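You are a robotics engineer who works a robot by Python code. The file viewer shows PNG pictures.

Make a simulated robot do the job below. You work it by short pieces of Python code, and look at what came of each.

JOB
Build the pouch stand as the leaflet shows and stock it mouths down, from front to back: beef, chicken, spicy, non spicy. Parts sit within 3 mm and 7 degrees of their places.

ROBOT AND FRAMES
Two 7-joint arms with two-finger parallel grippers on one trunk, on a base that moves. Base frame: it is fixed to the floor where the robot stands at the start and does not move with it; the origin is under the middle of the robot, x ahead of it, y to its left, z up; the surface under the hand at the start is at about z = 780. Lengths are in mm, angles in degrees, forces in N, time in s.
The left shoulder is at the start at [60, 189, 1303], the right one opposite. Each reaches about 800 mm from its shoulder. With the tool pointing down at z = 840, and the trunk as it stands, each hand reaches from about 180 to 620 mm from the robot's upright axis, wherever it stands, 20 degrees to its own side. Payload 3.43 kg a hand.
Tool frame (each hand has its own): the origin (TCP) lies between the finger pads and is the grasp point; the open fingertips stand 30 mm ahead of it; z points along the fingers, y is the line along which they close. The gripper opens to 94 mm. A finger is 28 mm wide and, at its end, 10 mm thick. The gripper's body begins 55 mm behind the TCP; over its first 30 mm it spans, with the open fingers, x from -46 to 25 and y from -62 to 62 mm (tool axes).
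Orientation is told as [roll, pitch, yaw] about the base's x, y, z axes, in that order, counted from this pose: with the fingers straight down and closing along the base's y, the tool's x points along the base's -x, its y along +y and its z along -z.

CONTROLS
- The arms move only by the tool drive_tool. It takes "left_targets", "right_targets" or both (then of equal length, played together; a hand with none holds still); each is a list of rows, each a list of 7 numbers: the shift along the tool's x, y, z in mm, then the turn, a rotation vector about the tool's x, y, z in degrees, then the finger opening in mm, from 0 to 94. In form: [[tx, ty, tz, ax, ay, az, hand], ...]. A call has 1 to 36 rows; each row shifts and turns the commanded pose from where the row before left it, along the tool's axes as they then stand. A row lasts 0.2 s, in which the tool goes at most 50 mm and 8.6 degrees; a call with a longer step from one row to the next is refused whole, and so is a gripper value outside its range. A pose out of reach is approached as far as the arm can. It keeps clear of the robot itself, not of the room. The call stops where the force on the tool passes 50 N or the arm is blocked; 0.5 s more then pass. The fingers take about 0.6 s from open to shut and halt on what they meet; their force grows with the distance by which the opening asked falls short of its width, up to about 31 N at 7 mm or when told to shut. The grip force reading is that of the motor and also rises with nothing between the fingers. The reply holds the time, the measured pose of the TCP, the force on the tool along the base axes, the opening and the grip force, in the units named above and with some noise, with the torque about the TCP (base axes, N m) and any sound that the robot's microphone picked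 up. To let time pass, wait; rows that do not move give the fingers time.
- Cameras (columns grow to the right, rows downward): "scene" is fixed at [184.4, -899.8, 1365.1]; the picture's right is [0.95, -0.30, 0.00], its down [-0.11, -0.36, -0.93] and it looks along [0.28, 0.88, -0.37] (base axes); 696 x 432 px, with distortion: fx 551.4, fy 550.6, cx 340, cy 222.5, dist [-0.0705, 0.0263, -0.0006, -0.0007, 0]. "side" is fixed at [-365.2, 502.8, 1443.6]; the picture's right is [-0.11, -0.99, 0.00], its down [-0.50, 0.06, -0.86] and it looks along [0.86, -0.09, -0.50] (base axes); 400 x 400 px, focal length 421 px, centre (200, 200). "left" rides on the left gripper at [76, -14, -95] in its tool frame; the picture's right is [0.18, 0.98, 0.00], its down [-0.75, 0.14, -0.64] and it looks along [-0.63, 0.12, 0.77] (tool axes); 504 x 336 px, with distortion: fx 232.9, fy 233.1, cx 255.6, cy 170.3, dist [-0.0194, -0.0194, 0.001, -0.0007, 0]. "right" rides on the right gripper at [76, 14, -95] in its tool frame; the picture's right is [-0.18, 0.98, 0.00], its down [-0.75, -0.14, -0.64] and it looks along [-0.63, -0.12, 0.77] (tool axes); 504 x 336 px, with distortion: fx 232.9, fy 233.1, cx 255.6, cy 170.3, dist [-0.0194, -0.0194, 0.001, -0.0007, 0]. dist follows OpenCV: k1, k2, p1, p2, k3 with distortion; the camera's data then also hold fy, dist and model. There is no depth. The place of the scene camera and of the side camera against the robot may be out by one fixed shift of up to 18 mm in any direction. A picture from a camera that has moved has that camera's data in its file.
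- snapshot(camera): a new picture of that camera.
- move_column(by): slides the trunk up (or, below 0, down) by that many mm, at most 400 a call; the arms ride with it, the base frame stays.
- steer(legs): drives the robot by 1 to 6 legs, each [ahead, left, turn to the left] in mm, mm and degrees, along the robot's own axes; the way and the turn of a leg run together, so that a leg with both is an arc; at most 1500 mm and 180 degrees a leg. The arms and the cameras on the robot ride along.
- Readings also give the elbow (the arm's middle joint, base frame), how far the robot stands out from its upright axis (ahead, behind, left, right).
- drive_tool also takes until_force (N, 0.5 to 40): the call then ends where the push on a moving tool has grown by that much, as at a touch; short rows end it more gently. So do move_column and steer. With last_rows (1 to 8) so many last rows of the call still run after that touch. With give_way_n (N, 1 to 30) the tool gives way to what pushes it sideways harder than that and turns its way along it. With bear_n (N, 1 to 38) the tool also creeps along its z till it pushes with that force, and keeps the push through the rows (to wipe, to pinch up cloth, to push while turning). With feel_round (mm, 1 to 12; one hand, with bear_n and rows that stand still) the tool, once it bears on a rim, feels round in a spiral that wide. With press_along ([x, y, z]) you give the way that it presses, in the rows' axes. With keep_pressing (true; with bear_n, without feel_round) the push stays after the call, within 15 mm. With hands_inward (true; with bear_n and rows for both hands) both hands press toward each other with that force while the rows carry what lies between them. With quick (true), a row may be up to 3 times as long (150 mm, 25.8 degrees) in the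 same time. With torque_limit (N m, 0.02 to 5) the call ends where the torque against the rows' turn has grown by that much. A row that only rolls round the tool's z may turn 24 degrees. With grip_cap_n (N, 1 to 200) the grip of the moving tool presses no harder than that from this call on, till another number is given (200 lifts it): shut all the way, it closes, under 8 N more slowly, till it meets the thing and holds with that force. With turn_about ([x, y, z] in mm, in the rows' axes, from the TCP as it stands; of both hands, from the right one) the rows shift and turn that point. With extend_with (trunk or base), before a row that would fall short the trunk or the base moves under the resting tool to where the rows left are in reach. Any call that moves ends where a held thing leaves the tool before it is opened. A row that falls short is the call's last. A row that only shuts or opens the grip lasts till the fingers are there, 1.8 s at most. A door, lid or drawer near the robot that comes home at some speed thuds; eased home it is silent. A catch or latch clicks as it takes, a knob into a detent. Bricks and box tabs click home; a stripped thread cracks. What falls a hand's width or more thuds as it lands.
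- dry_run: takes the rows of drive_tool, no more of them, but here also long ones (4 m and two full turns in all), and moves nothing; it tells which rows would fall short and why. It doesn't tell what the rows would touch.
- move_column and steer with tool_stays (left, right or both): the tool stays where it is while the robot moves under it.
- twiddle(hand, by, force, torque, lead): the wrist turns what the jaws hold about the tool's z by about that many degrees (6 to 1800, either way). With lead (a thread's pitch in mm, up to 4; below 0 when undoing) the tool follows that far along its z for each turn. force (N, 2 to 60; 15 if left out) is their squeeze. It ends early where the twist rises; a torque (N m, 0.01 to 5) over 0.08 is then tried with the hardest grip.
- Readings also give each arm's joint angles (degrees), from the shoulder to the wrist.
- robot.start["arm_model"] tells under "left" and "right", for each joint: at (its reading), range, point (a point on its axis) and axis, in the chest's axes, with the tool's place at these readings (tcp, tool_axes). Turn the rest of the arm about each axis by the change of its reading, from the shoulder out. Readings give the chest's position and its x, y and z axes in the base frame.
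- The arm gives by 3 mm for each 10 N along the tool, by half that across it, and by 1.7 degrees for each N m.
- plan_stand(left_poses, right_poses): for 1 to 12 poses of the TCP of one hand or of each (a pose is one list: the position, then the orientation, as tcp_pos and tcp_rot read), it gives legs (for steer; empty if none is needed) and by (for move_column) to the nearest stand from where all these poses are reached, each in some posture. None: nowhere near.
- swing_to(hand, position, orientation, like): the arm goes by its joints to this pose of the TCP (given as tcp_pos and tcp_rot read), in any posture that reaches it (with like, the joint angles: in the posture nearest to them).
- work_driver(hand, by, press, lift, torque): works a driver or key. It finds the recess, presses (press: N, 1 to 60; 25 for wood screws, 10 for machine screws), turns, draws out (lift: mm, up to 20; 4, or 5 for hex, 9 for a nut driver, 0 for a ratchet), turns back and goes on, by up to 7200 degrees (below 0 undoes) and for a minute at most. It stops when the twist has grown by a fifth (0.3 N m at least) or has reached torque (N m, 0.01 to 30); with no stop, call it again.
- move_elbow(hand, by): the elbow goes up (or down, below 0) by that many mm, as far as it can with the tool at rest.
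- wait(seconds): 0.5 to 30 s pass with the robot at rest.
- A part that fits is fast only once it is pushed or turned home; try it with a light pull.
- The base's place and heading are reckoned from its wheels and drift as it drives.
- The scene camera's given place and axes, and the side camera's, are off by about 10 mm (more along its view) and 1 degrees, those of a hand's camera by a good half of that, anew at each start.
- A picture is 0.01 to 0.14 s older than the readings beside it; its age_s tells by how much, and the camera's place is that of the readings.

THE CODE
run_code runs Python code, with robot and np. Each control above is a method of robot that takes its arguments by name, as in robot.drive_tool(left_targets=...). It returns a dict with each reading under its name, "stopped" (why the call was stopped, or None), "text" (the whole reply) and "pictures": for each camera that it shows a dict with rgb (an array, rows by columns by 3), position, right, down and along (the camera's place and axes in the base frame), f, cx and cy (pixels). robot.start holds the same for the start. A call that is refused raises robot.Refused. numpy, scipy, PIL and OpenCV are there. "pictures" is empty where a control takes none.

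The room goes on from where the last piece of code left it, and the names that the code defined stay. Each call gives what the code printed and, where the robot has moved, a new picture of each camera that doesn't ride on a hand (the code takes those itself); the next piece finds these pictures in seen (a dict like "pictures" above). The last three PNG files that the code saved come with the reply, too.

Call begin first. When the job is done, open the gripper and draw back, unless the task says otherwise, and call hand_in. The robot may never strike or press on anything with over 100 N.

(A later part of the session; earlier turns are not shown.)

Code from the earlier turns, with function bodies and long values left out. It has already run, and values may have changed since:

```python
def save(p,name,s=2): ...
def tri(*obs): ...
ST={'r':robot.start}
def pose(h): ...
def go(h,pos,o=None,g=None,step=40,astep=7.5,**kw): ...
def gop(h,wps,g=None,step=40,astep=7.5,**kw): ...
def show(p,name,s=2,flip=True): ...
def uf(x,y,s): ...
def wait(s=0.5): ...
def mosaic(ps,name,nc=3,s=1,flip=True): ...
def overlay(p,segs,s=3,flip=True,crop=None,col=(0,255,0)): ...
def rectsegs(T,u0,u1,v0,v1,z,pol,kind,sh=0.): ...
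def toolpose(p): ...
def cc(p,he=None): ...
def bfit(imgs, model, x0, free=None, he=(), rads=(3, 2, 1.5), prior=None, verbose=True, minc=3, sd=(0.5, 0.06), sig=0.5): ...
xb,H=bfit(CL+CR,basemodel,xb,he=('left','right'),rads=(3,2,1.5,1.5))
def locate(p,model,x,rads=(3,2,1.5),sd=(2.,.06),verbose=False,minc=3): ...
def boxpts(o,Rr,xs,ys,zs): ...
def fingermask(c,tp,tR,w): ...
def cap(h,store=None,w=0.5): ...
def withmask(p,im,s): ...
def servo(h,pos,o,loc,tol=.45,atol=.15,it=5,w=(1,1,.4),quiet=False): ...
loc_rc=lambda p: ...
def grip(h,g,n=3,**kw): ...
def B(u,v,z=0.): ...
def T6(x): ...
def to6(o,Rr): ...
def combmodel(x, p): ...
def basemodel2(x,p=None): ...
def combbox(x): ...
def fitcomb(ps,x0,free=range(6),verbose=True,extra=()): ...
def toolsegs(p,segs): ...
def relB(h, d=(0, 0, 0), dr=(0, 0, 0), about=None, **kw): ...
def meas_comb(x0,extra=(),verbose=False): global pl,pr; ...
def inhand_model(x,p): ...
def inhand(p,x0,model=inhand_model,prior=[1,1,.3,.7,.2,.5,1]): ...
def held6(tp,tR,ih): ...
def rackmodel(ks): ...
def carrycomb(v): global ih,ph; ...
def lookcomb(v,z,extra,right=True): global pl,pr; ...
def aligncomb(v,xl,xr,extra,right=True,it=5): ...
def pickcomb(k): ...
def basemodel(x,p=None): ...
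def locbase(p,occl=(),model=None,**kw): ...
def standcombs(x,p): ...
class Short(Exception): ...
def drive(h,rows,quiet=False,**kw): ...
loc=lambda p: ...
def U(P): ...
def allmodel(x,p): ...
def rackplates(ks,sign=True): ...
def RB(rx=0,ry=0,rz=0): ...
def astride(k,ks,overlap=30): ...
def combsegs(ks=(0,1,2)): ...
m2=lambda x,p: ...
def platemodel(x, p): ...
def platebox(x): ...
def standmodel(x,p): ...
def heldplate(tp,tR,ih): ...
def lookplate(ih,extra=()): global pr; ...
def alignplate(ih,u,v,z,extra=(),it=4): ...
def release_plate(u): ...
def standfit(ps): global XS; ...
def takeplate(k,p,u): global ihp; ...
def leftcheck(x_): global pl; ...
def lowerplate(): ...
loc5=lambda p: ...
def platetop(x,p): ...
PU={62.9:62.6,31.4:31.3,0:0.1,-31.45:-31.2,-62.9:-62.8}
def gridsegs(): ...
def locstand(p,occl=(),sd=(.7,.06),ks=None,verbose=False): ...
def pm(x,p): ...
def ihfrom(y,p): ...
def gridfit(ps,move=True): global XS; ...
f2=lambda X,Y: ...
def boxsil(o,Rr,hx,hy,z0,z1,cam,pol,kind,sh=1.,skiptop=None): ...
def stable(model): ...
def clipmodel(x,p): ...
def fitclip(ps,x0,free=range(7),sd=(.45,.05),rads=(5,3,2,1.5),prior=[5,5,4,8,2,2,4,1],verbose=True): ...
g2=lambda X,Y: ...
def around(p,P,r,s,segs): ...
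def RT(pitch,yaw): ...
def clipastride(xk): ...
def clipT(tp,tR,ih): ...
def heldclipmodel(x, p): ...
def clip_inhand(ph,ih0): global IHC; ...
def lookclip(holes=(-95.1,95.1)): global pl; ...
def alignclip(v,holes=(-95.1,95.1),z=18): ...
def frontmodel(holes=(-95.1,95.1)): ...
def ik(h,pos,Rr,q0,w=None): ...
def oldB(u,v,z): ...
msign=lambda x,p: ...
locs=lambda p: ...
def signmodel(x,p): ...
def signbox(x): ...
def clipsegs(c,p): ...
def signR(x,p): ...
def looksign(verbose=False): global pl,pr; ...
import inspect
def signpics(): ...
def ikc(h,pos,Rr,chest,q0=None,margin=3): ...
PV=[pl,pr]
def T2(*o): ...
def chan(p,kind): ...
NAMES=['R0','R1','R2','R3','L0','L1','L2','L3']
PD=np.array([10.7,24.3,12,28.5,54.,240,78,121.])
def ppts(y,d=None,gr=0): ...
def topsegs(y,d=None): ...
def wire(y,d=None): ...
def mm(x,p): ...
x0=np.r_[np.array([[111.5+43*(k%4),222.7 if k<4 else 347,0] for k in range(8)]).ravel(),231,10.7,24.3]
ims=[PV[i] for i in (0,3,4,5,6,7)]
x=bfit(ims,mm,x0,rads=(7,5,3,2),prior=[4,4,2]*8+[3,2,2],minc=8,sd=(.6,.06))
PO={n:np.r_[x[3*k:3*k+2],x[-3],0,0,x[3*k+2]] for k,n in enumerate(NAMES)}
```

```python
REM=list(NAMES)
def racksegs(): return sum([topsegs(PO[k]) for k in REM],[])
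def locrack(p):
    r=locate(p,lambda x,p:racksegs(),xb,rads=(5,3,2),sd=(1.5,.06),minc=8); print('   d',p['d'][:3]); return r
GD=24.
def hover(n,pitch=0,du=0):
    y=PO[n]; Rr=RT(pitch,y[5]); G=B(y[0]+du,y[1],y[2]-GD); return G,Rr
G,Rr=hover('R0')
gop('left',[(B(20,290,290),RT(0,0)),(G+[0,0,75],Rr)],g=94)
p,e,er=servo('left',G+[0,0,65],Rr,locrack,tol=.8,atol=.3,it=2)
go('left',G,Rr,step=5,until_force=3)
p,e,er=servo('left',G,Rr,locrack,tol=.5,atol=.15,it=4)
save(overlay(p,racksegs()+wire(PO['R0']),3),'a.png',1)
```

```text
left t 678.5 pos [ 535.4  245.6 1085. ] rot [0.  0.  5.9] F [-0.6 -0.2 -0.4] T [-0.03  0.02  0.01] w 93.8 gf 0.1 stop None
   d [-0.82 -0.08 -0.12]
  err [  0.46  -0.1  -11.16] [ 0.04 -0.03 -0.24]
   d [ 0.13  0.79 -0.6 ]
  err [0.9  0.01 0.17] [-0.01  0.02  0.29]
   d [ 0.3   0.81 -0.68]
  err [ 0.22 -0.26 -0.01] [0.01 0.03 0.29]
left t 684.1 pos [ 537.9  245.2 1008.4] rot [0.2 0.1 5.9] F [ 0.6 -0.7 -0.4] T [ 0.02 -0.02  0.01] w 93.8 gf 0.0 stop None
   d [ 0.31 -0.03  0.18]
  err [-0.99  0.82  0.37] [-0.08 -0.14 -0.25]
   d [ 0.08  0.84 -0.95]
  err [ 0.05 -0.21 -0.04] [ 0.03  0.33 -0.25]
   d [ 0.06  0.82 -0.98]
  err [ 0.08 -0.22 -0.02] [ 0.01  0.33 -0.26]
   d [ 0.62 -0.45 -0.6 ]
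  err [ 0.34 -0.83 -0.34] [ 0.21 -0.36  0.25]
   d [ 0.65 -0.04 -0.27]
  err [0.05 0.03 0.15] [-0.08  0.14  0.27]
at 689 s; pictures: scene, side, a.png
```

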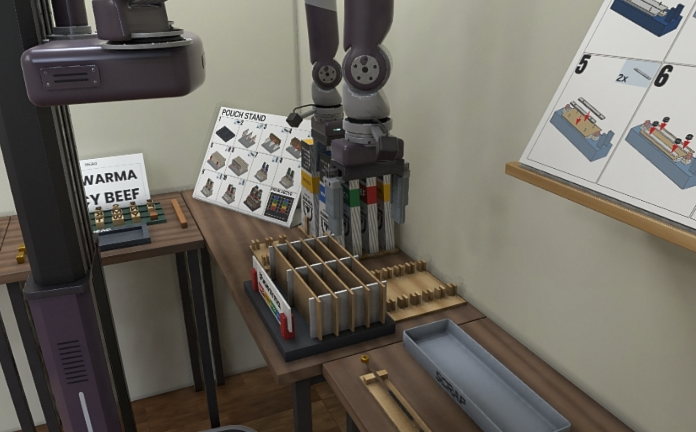

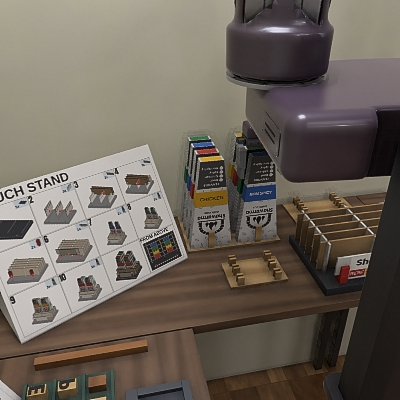

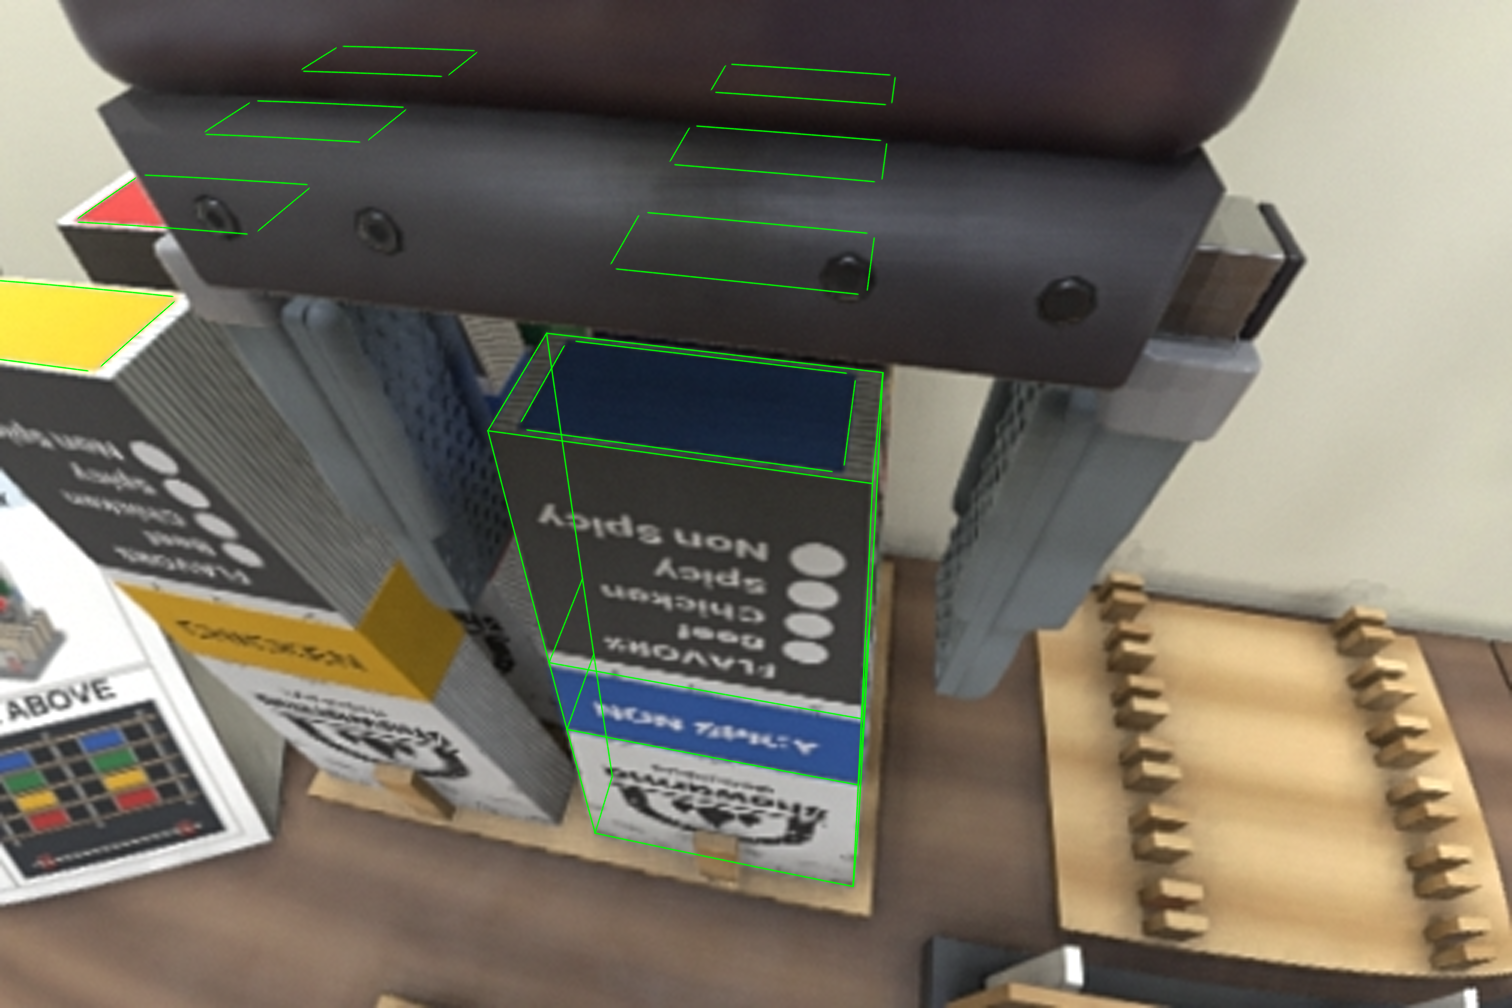

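```python
p0=p
drive('left',[[0,0,0,0,0,0,g] for g in (86,80,76)])
r=grip('left',0,3,grip_cap_n=22)
p1=cap('left'); print(ST['r']['left_mean force'])
relB('left',(0,0,15),step=3,hold=2,until_force=10)
wait(1); print(ST['r']['left_mean force'],ST['r']['left_gripper_width'],ST['r']['left_gripper_force'])
p2=cap('left',w=0)
def inhand(y,tp,tR):  # pouch pose (plate frame) -> pose in the tool frame
    o,Rr=T6(y); return tR.T@(o-tp),tR.T@Rr
def held(tp,tR,ih): return to6(tp+tR@ih[0],tR@ih[1])
IH=inhand(PO['R0'],*toolpose(p0))
mosaic([overlay(q,wire(held(*toolpose(q),IH)),3,crop=(120,80,380,336)) for q in (p1,p2)],'a.png',2,1)
```

```text
left t 689.6 pos [ 536.   246.1 1008.7] rot [ 0.2 -0.1  5.4] F [ 0.5  0.3 -0.1] T [-0.01  0.01  0.02] w 75.9 gf 0.0 stop None
left t 690.8 pos [ 536.   246.2 1008.8] rot [-0.1  0.1  5.4] F [ 0.2 -1.3 -0.2] T [-0.05  0.03 -0.02] w 68.0 gf 18.2 stop None
[-0.44, -0.08, 0.07]
left t 692.9 pos [ 537.4  245.5 1024.6] rot [-0.1  0.   5.4] F [ 0.  -0.4 -1.5] T [-0.01  0.01 -0.03] w 68.0 gf 18.6 stop None
[-0.37, -0.19, -2.07] 68.0 18.2
at 694 s; pictures: scene, side, a.png
```

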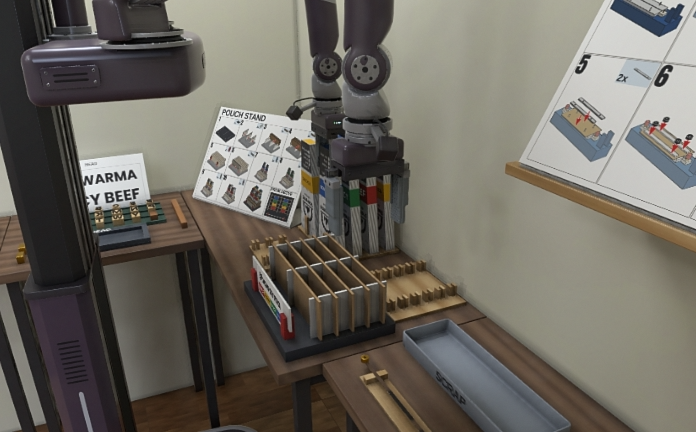

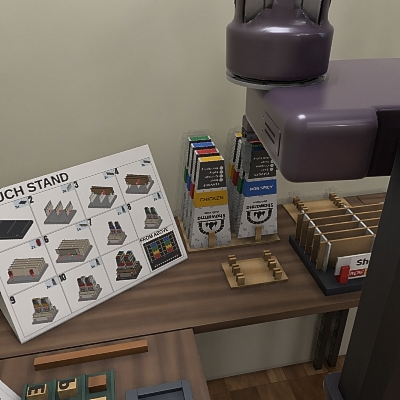

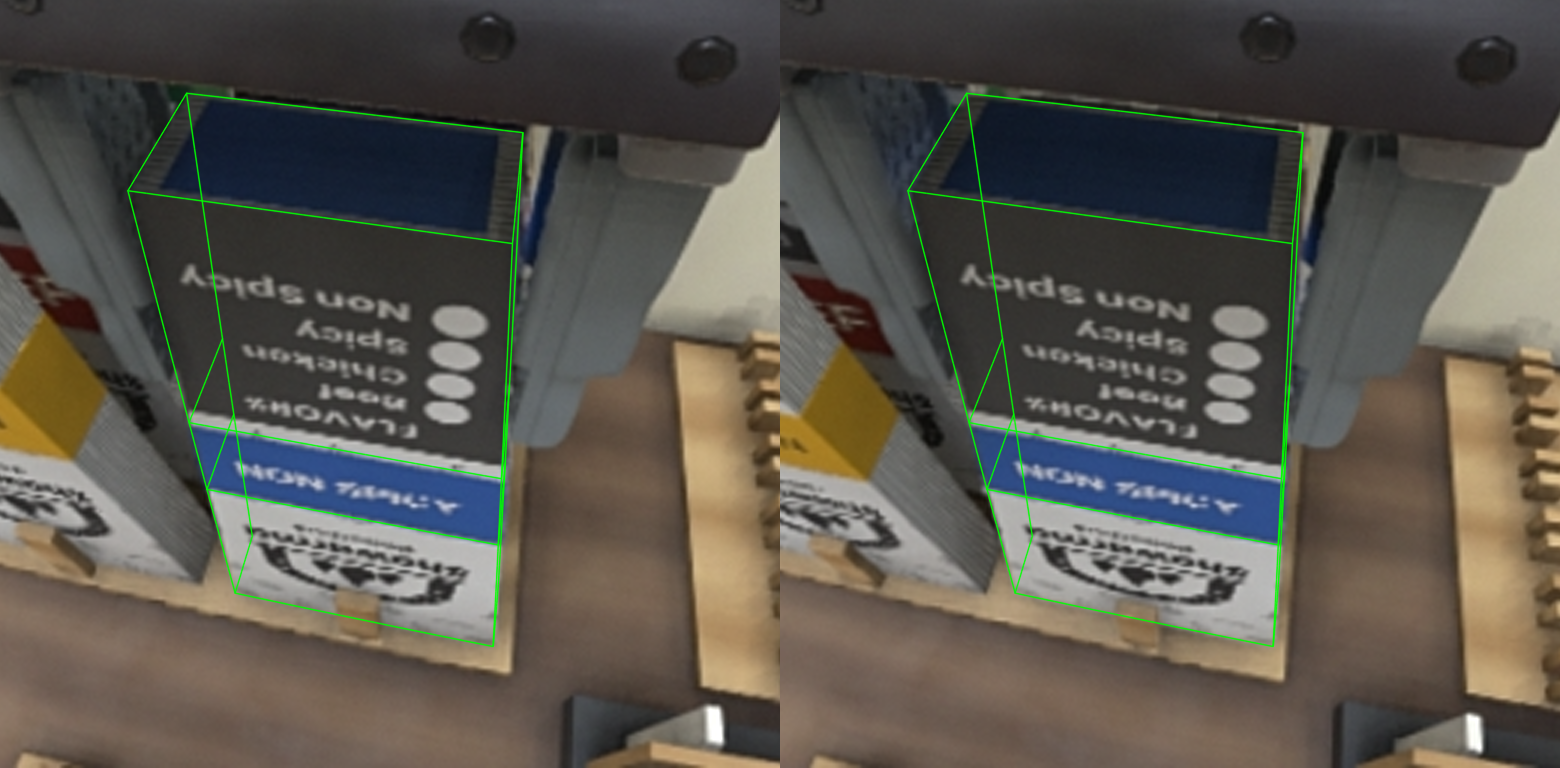

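```python
REM.remove('R0')
relB('left',(0,0,55),step=5,until_force=6)
def toolfor(y,ih):
    o,Rr=T6(y); tR=Rr@ih[1].T; return o-tR@ih[0],tR
H_=245
go('right',B(58,-110,190),RB(0,0,90))
gop('left',[toolfor([100,223,H_+110,0,0,0],IH),toolfor([47,59,H_+110,0,0,0],IH)],step=25)
pl=cap('left'); pr=cap('right',w=0); y=held(*toolpose(pl),IH); print(y)
save(overlay(pl,wire(y)+gridsegs(),3),'a.png',1); save(overlay(pr,wire(y)+gridsegs(),3),'b.png',1)
print(ST['r']['left_joint angles'],ST['r']['right_joint angles'])
```

```text
left t 696.6 pos [ 535.4  246.2 1079.4] rot [-0.1  0.   5.4] F [-1.2  0.2 -2. ] T [ 0.01 -0.04  0.01] w 68.0 gf 18.7 stop None
right t 697.8 pos [519.5 -89.3 991.4] rot [ 0.2 -0.1 95.9] F [-1.4  0.1 -0.7] T [-0.03  0.01  0.  ] w 93.9 gf 0.1 stop None
left t 700.3 pos [ 489.4   75.  1131.2] rot [-0.1  0.1  5.8] F [-0.6 -0.3 -1.4] T [-0.02 -0.02  0.03] w 68.0 gf 18.9 stop None
[ 47.47  57.1  354.92  -0.07   0.18   0.19]
[-40.0, 57.2, -7.5, 109.2, 0.0, 20.9, 46.3] [8.3, 77.3, -6.3, 110.3, -5.1, -1.5, -99.5]
at 701 s; pictures: scene, side, a.png, b.png
```

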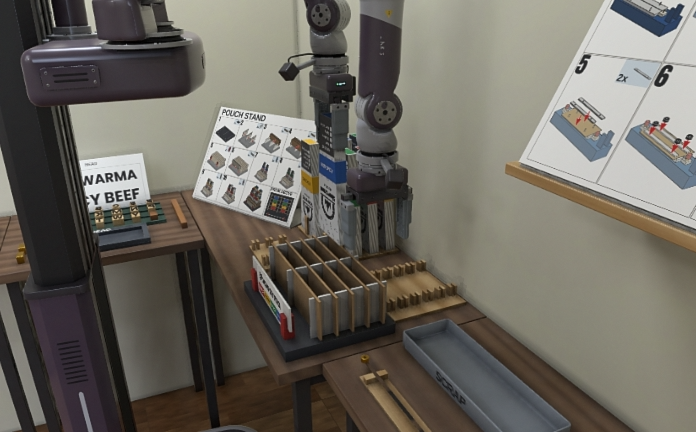

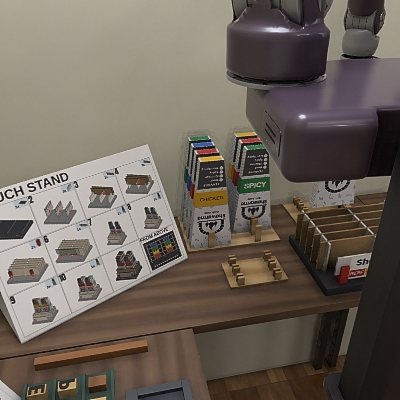

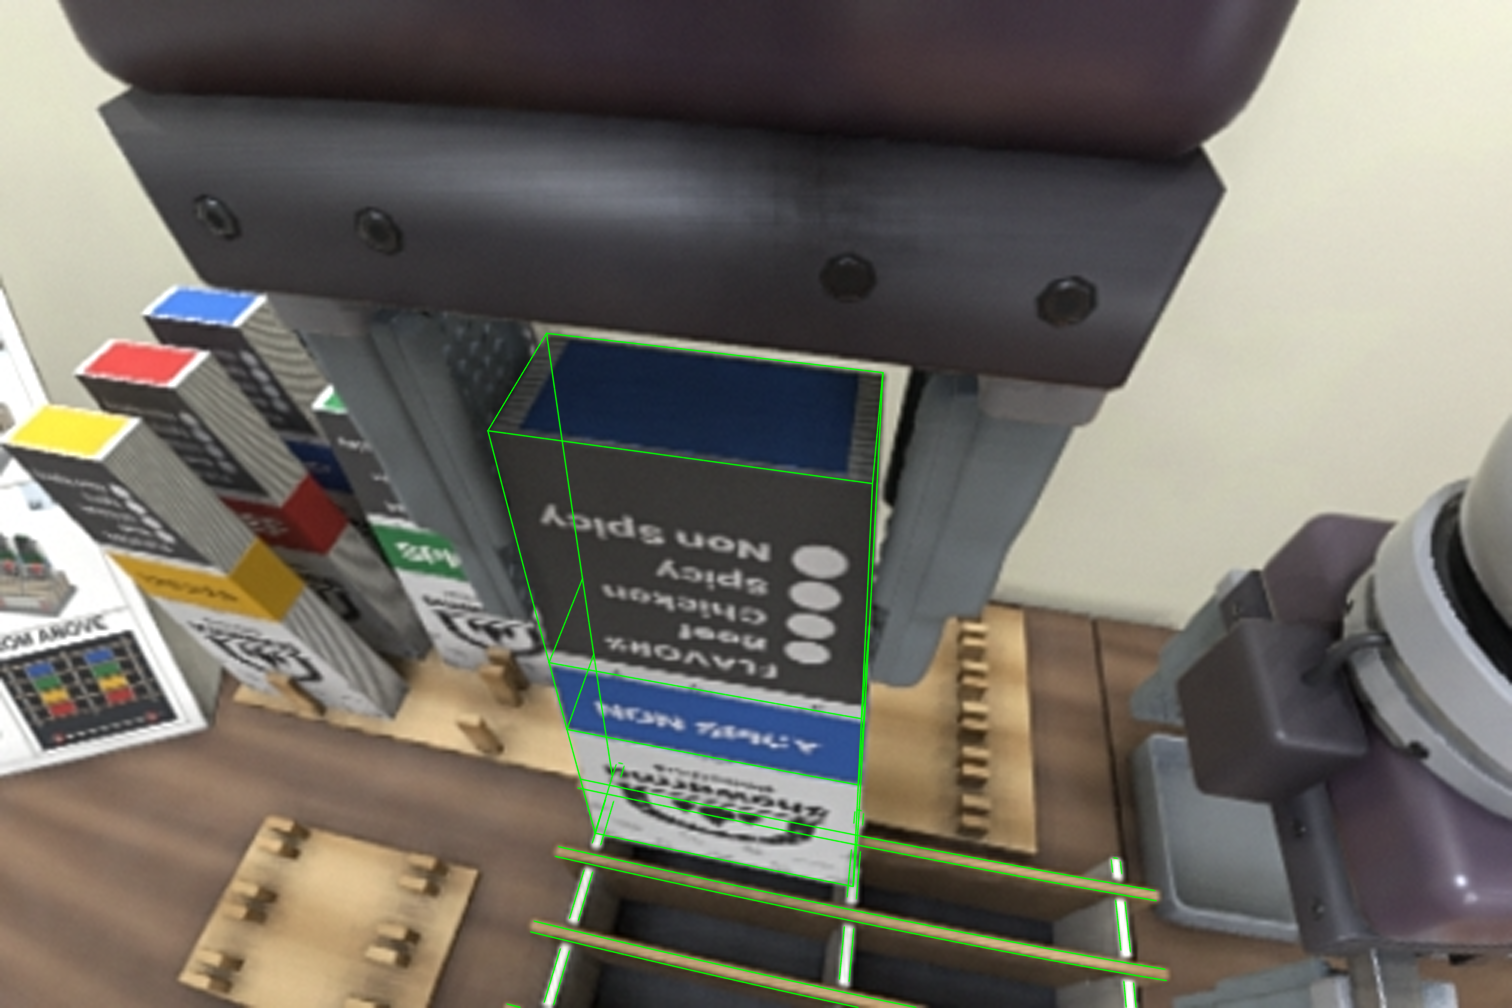

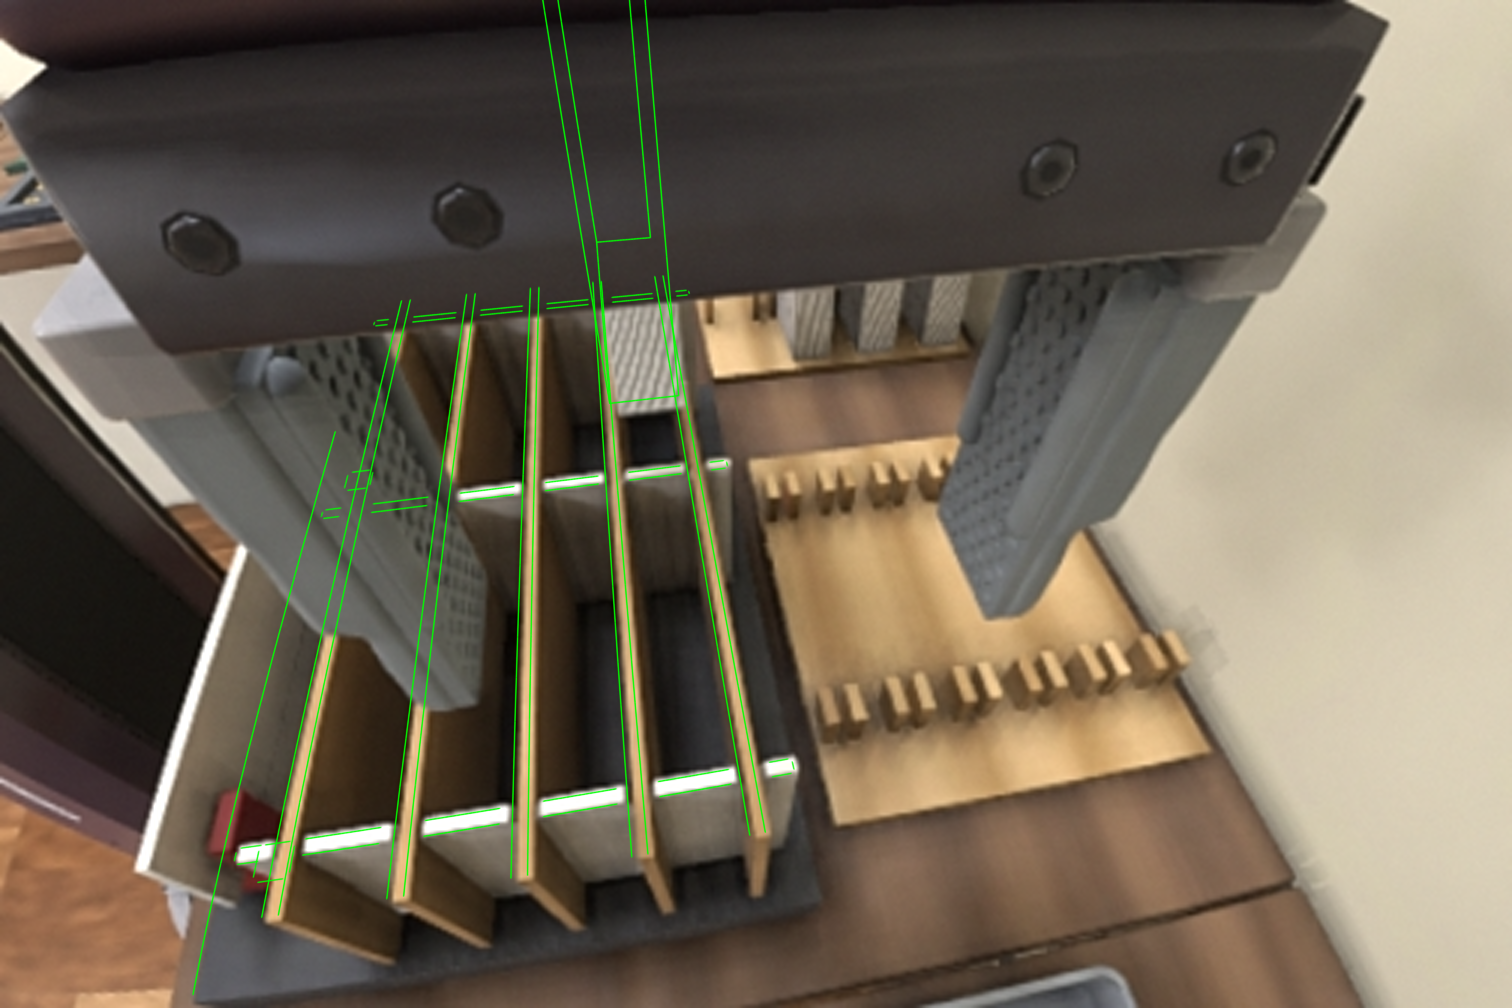

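```python
def pouchsegs(x,p,side=-1):
    y=x[:6]; d=PD.copy(); d[2:]=x[6:12] if len(x)>6 else PD[2:]
    o,Rr=T6(y); W=lambda z:d[3]+(d[4]-d[3])*z/d[5]; f=lambda a,b,z:o+Rr@np.array([a*d[2],b*W(z),-z]); ex,ey,ez=Rr.T
    if p['hand']=='left':
        sg=topsegs(y,d)
        sg+=[(f(-1,-.95,d[6]),f(-1,.95,d[6]),-ez,1,'s'),(f(-1,-.95,d[7]),f(-1,.95,d[7]),ez,1,'s'),(f(-1,-.95,d[5]),f(-1,.95,d[5]),ez,1,'b')]
        sg+=[(f(-1,1,d[7]+4),f(-1,1,d[5]-8),-ey,1,'b'),(f(-1,-1,d[7]+4),f(-1,-1,d[5]-8),ey,1,'b')]
        return sg
    return [(f(-.85,side,d[5]),f(.85,side,d[5]),ez,1,'b')]*2+[(f(-1,side,d[5]-2),f(-1,side,d[7]+4),ex,1,'b'),(f(1,side,d[5]-2),f(1,side,d[7]+4),-ex,1,'b')]
DONE={}
def lookp(free=range(6),prior=None,verbose=False,w=.5):
    global pl,pr
    pl=cap('left',w=w); pr=cap('right',w=0); y=held(*toolpose(pl),IH)
    for p in (pl,pr): locstand(p,[ppts(y,gr=1.)]+[ppts(z,gr=1.5) for z in DONE.values()]+([rhpts()] if p is pl else []),sd=(.7,.06))
    y0=np.r_[held(*toolpose(pl),IH),PD[2:]]
    y=bfit([pl,pr],pouchsegs,y0,free=free,prior=prior or [1,1,1,.4,.4,.4,.5,.3,1,4,1,1],sd=(.01,.001),rads=(3,2,1.5),minc=6,verbose=verbose)
    o,Rr=T6(y); bt=U(o-Rr[:,2]*y[11]); o0,R0_=T6(y0); b0=U(o0-R0_[:,2]*y[11])
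    print('  top',y[:6],'bottom',bt,'(by hand',b0,') d',pl['d'][:3],pr['d'][:3]); return y,bt
def rhpts():
    tp,tR=pose('right'); return boxpts(tp,tR,(-48,0,60),(-70,0,70),(-200,-100,-55,30))
def pouchpics(y,bt):
    d=PD.copy(); d[2:]=y[6:12]; sg=[s for s in pouchsegs(y,pl)]+gridsegs()
    a=around(pl,B(*bt),60,6,sg); b=around(pr,B(bt[0],bt[1]-54,bt[2]),40,9,pouchsegs(y,pr)+gridsegs())
    a0=around(pl,B(*bt),60,6,[]); b0=around(pr,B(bt[0],bt[1]-54,bt[2]),40,9,[])
    save(np.vstack([np.hstack([a,b]),np.hstack([a0,b0])]),'a.png',.9)
PD[5]=244
relB('left',(0,1.5,-20),step=5,until_force=3)
y,bt=lookp(free=[0,1,2,3,4,5,6,8,9,10,11],verbose=True); pouchpics(y,bt)
print(PU)
```

```text
left t 702.3 pos [ 489.2   75.8 1112.1] rot [-0.1  0.1  5.9] F [-0.2  0.1 -2.5] T [ 0.02  0.01 -0.02] w 68.0 gf 18.6 stop None
 n [128, 32] mad [0.09 0.3 ]
 x [ 46.14  58.22 335.31  -0.02  -0.19   0.29  12.16  28.5   54.82 246.57  79.33 120.94]
 sd [0.21 0.08 0.21 0.07 0.06 0.1  0.11 0.25 0.43 0.31 0.38]
  top [ 46.14  58.22 335.31  -0.02  -0.19   0.29] bottom [ 46.53  58.17 214.37] (by hand [ 46.13  58.4  214.28] ) d [-0.05 -0.21  0.2 ] [-1.6  -0.31 -0.53]
{62.9: np.float64(61.742210612653835), 31.4: np.float64(30.556592100186542), 0: np.float64(-0.37263193140719764), -31.45: np.float64(-31.45964884238021), -62.9: np.float64(-62.709469004783266)}
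at 703 s; pictures: scene, side, a.png
```

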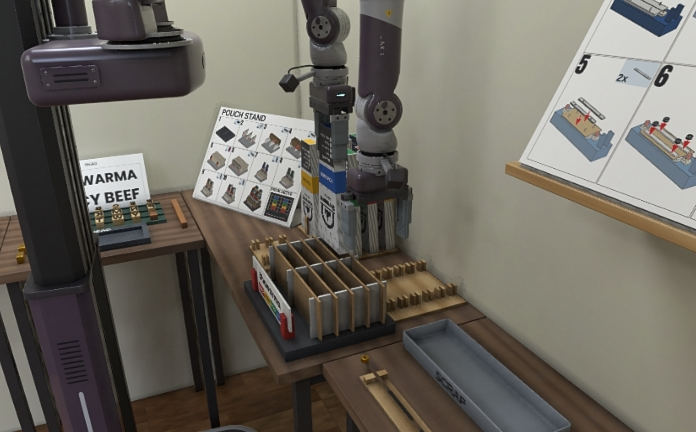

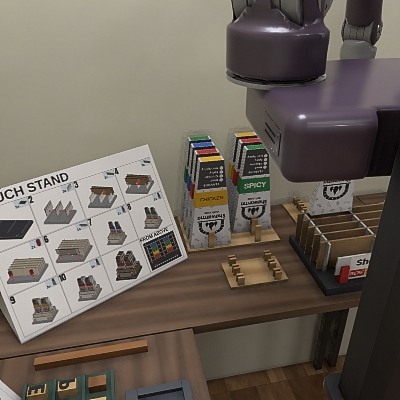

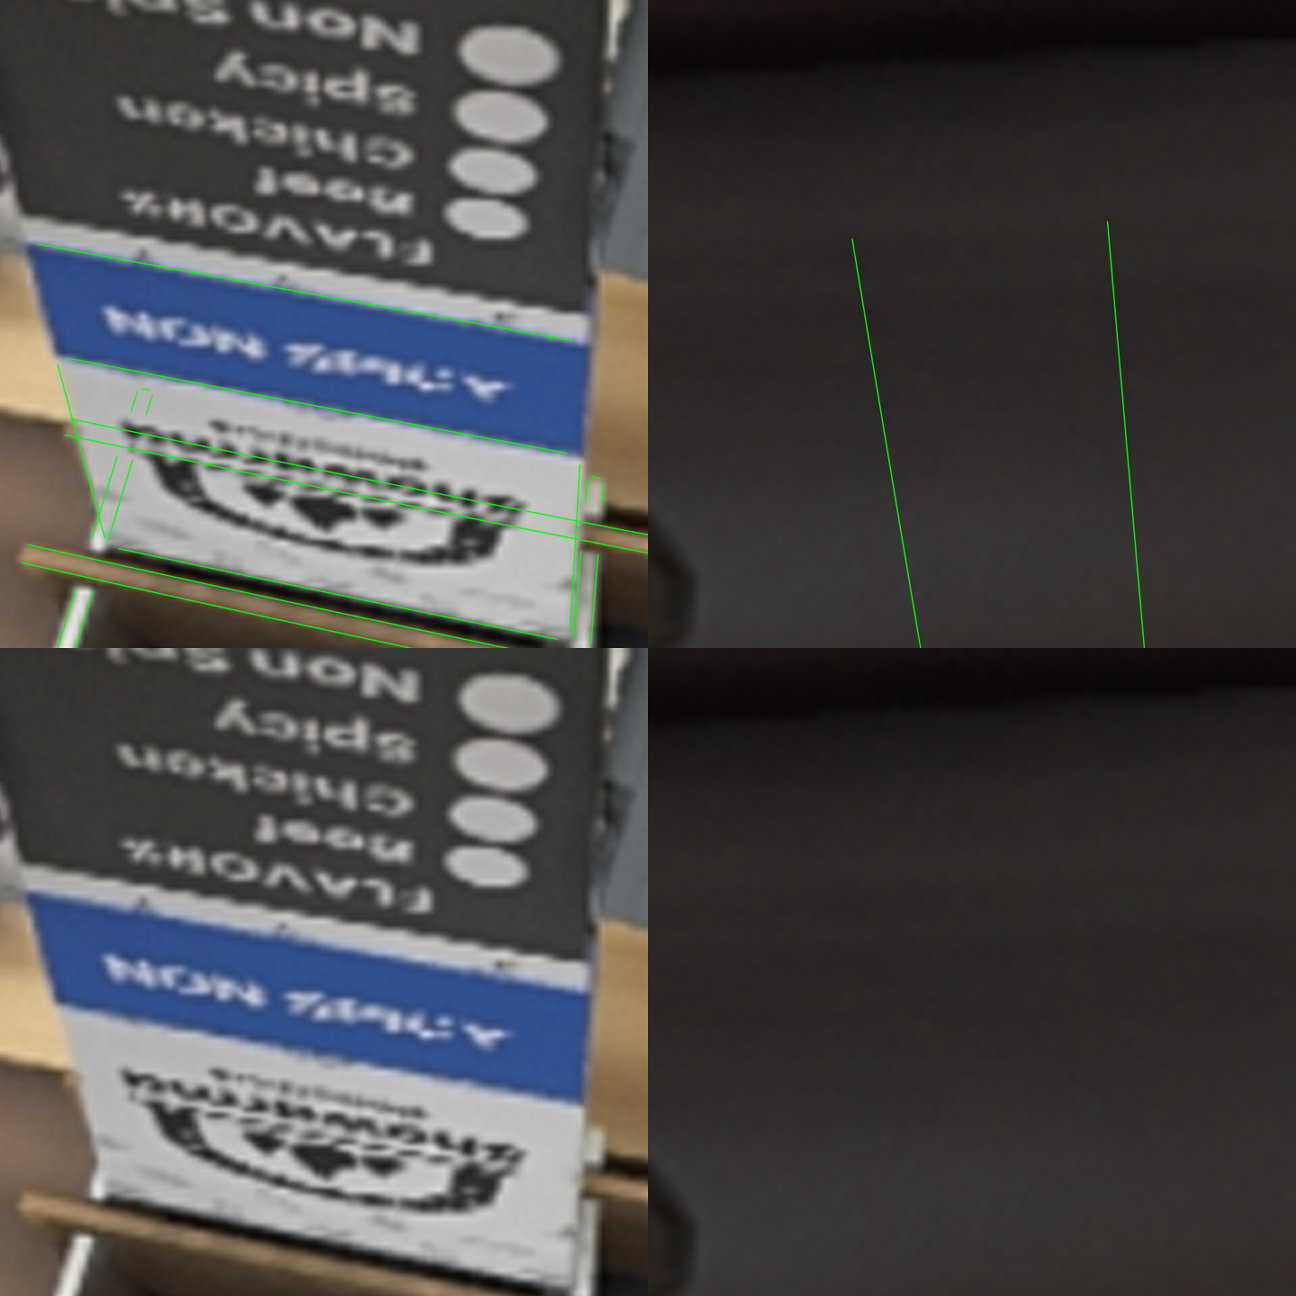

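```python
PD[2:]=[12.1,28.5,54.8,246.5,79.3,121]; H_=PD[5]
exec(inspect.getsource(lookp).replace('y[11]','y[9]'))
y,bt=lookp(verbose=True,w=0); pouchpics(y,bt)
```

```text
n [127, 32] mad [0.12 0.29]
 x [ 46.1   58.26 335.33  -0.05  -0.17   0.31  12.1   28.5   54.8  246.5   79.3  121.  ]
 sd [0.15 0.08 0.16 0.06 0.04 0.1 ]
  top [ 46.1   58.26 335.33  -0.05  -0.17   0.31] bottom [46.83 58.05 88.83] (by hand [45.75 58.09 88.72] ) d [-0.06 -0.2   0.2 ] [-1.6  -0.31 -0.54]
at 703 s; pictures: a.png
```

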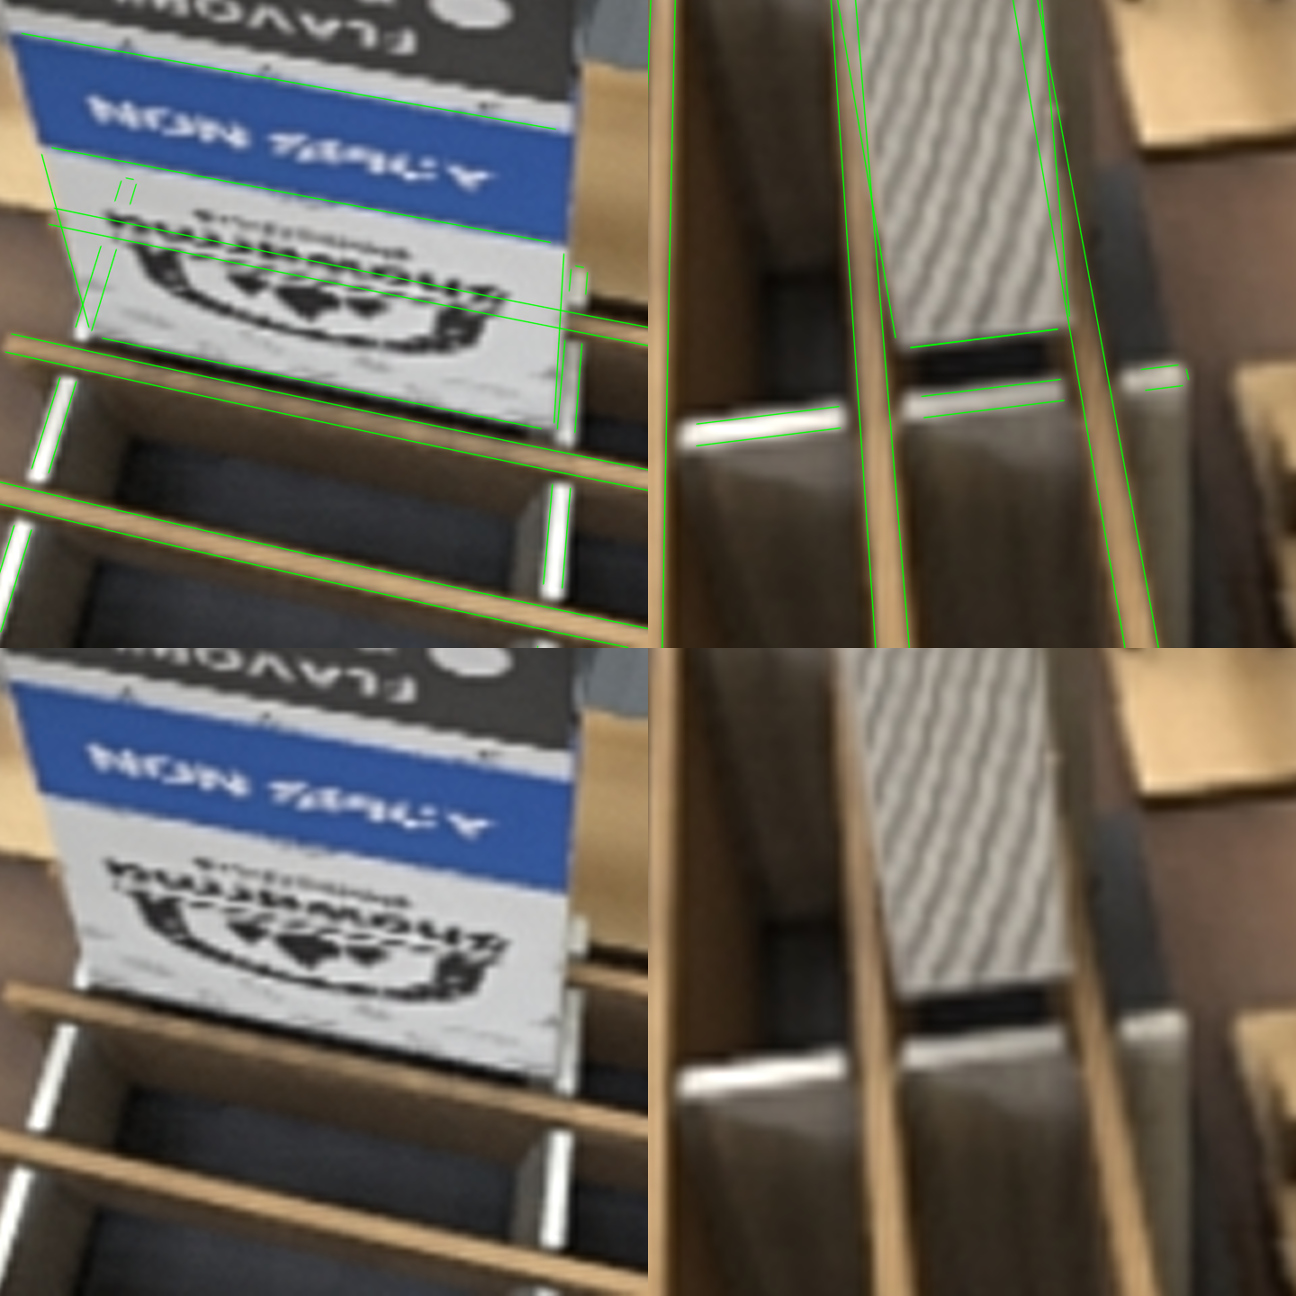

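```python
relB('left',(-0.6,0.5,-3),step=2,hold=1,until_force=2)
y,bt=lookp()
if abs(bt[0]-46.15)<.9 and abs(bt[1]-58.4)<1:
    relB('left',(0,0,-16),step=2,hold=1,until_force=2)
    y,bt=lookp()
pouchpics(y,bt)
```

```text
left t 703.6 pos [ 489.8   76.5 1107.2] rot [-0.1  0.1  5.9] F [-0.3  0.2 -2.3] T [0.01 0.01 0.01] w 68.0 gf 18.3 stop None
  top [ 46.09  58.71 332.1   -0.07  -0.2    0.3 ] bottom [46.96 58.42 85.6 ] (by hand [45.88 58.6  85.37] ) d [-0.07 -0.27  0.75] [-1.55 -0.31 -0.62]
left t 706.1 pos [ 489.9   76.3 1092.4] rot [0.  0.1 5.9] F [-0.1 -1.  -1.8] T [0.   0.02 0.01] w 68.0 gf 18.1 stop None
  top [ 45.9   59.08 317.2   -0.14  -0.32   0.27] bottom [47.26 58.48 70.7 ] (by hand [45.89 59.03 70.17] ) d [-0.31 -0.45  0.71] [-1.53 -0.3  -0.57]
at 707 s; pictures: scene, side, a.png
```

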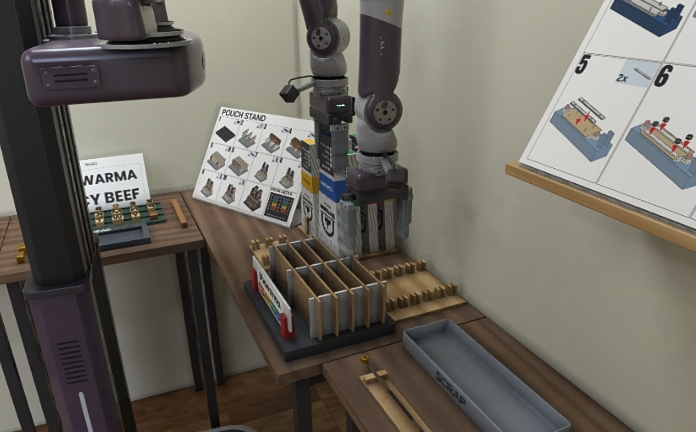

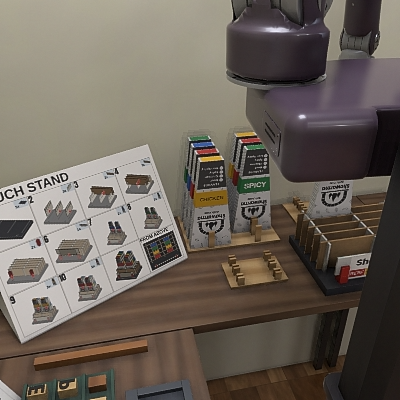

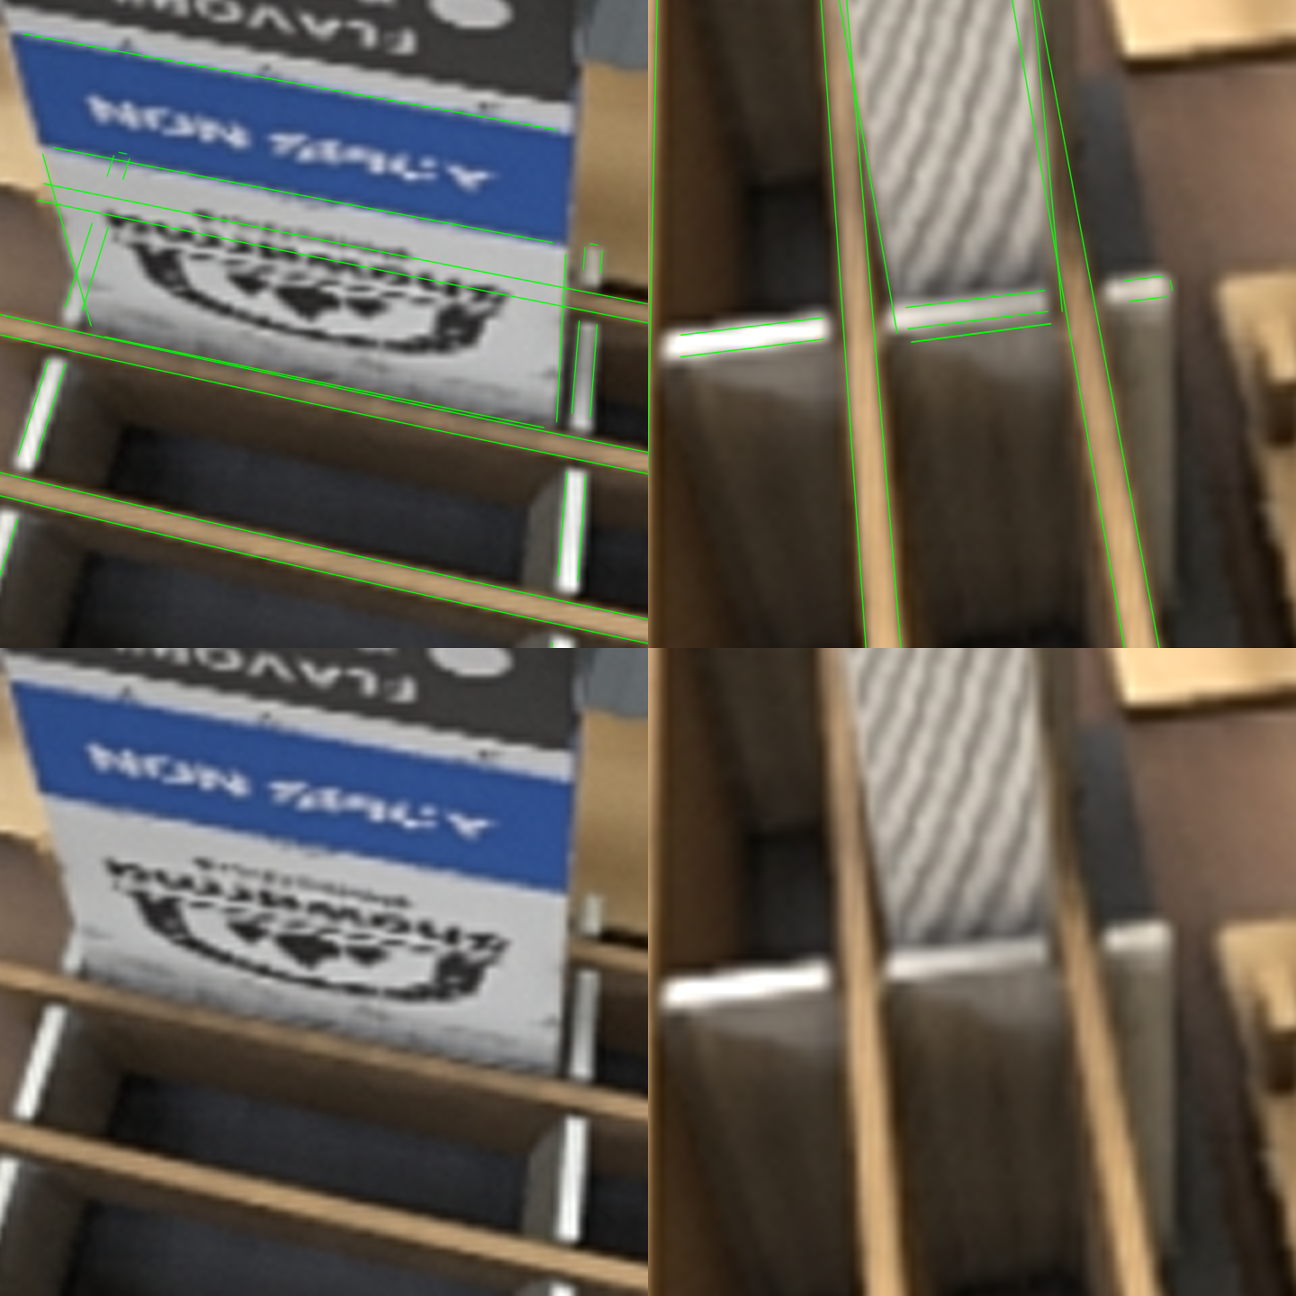

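```python
relB('left',(0,0,-64),step=5,hold=1,until_force=2.5)
relB('left',(0,0,-10),step=1.2,hold=2,until_force=2.5)
wait(.6); print(ST['r']['left_mean force'])
pl=cap('left',w=0); y=held(*toolpose(pl),IH); locstand(pl,[ppts(y,gr=1),rhpts()]); y=held(*toolpose(pl),IH); print(y,pl['d'][:3])
save(overlay(pl,wire(y)+gridsegs(),2),'a.png',1)
```

```text
left t 709.6 pos [ 489.5   76.2 1028.4] rot [-0.1  0.1  5.9] F [-0.1  0.1 -2.1] T [0.03 0.   0.  ] w 68.0 gf 18.5 stop None
left t 711.7 pos [ 490.2   75.4 1022.2] rot [0.  0.1 5.9] F [ 0.4 -0.5 -2. ] T [ 0.    0.   -0.01] w 68.0 gf 18.8 stop stopped in row 8 (left hand): the force on the tool changed by as much as was asked; the commanded pose now lies on the row's line, as far along as the tool got
[-0.02, -0.02, -1.19]
[ 46.39  58.58 246.29  -0.06   0.15   0.29] [-0.6  -0.34  0.11]
at 712 s; pictures: scene, side, a.png
```

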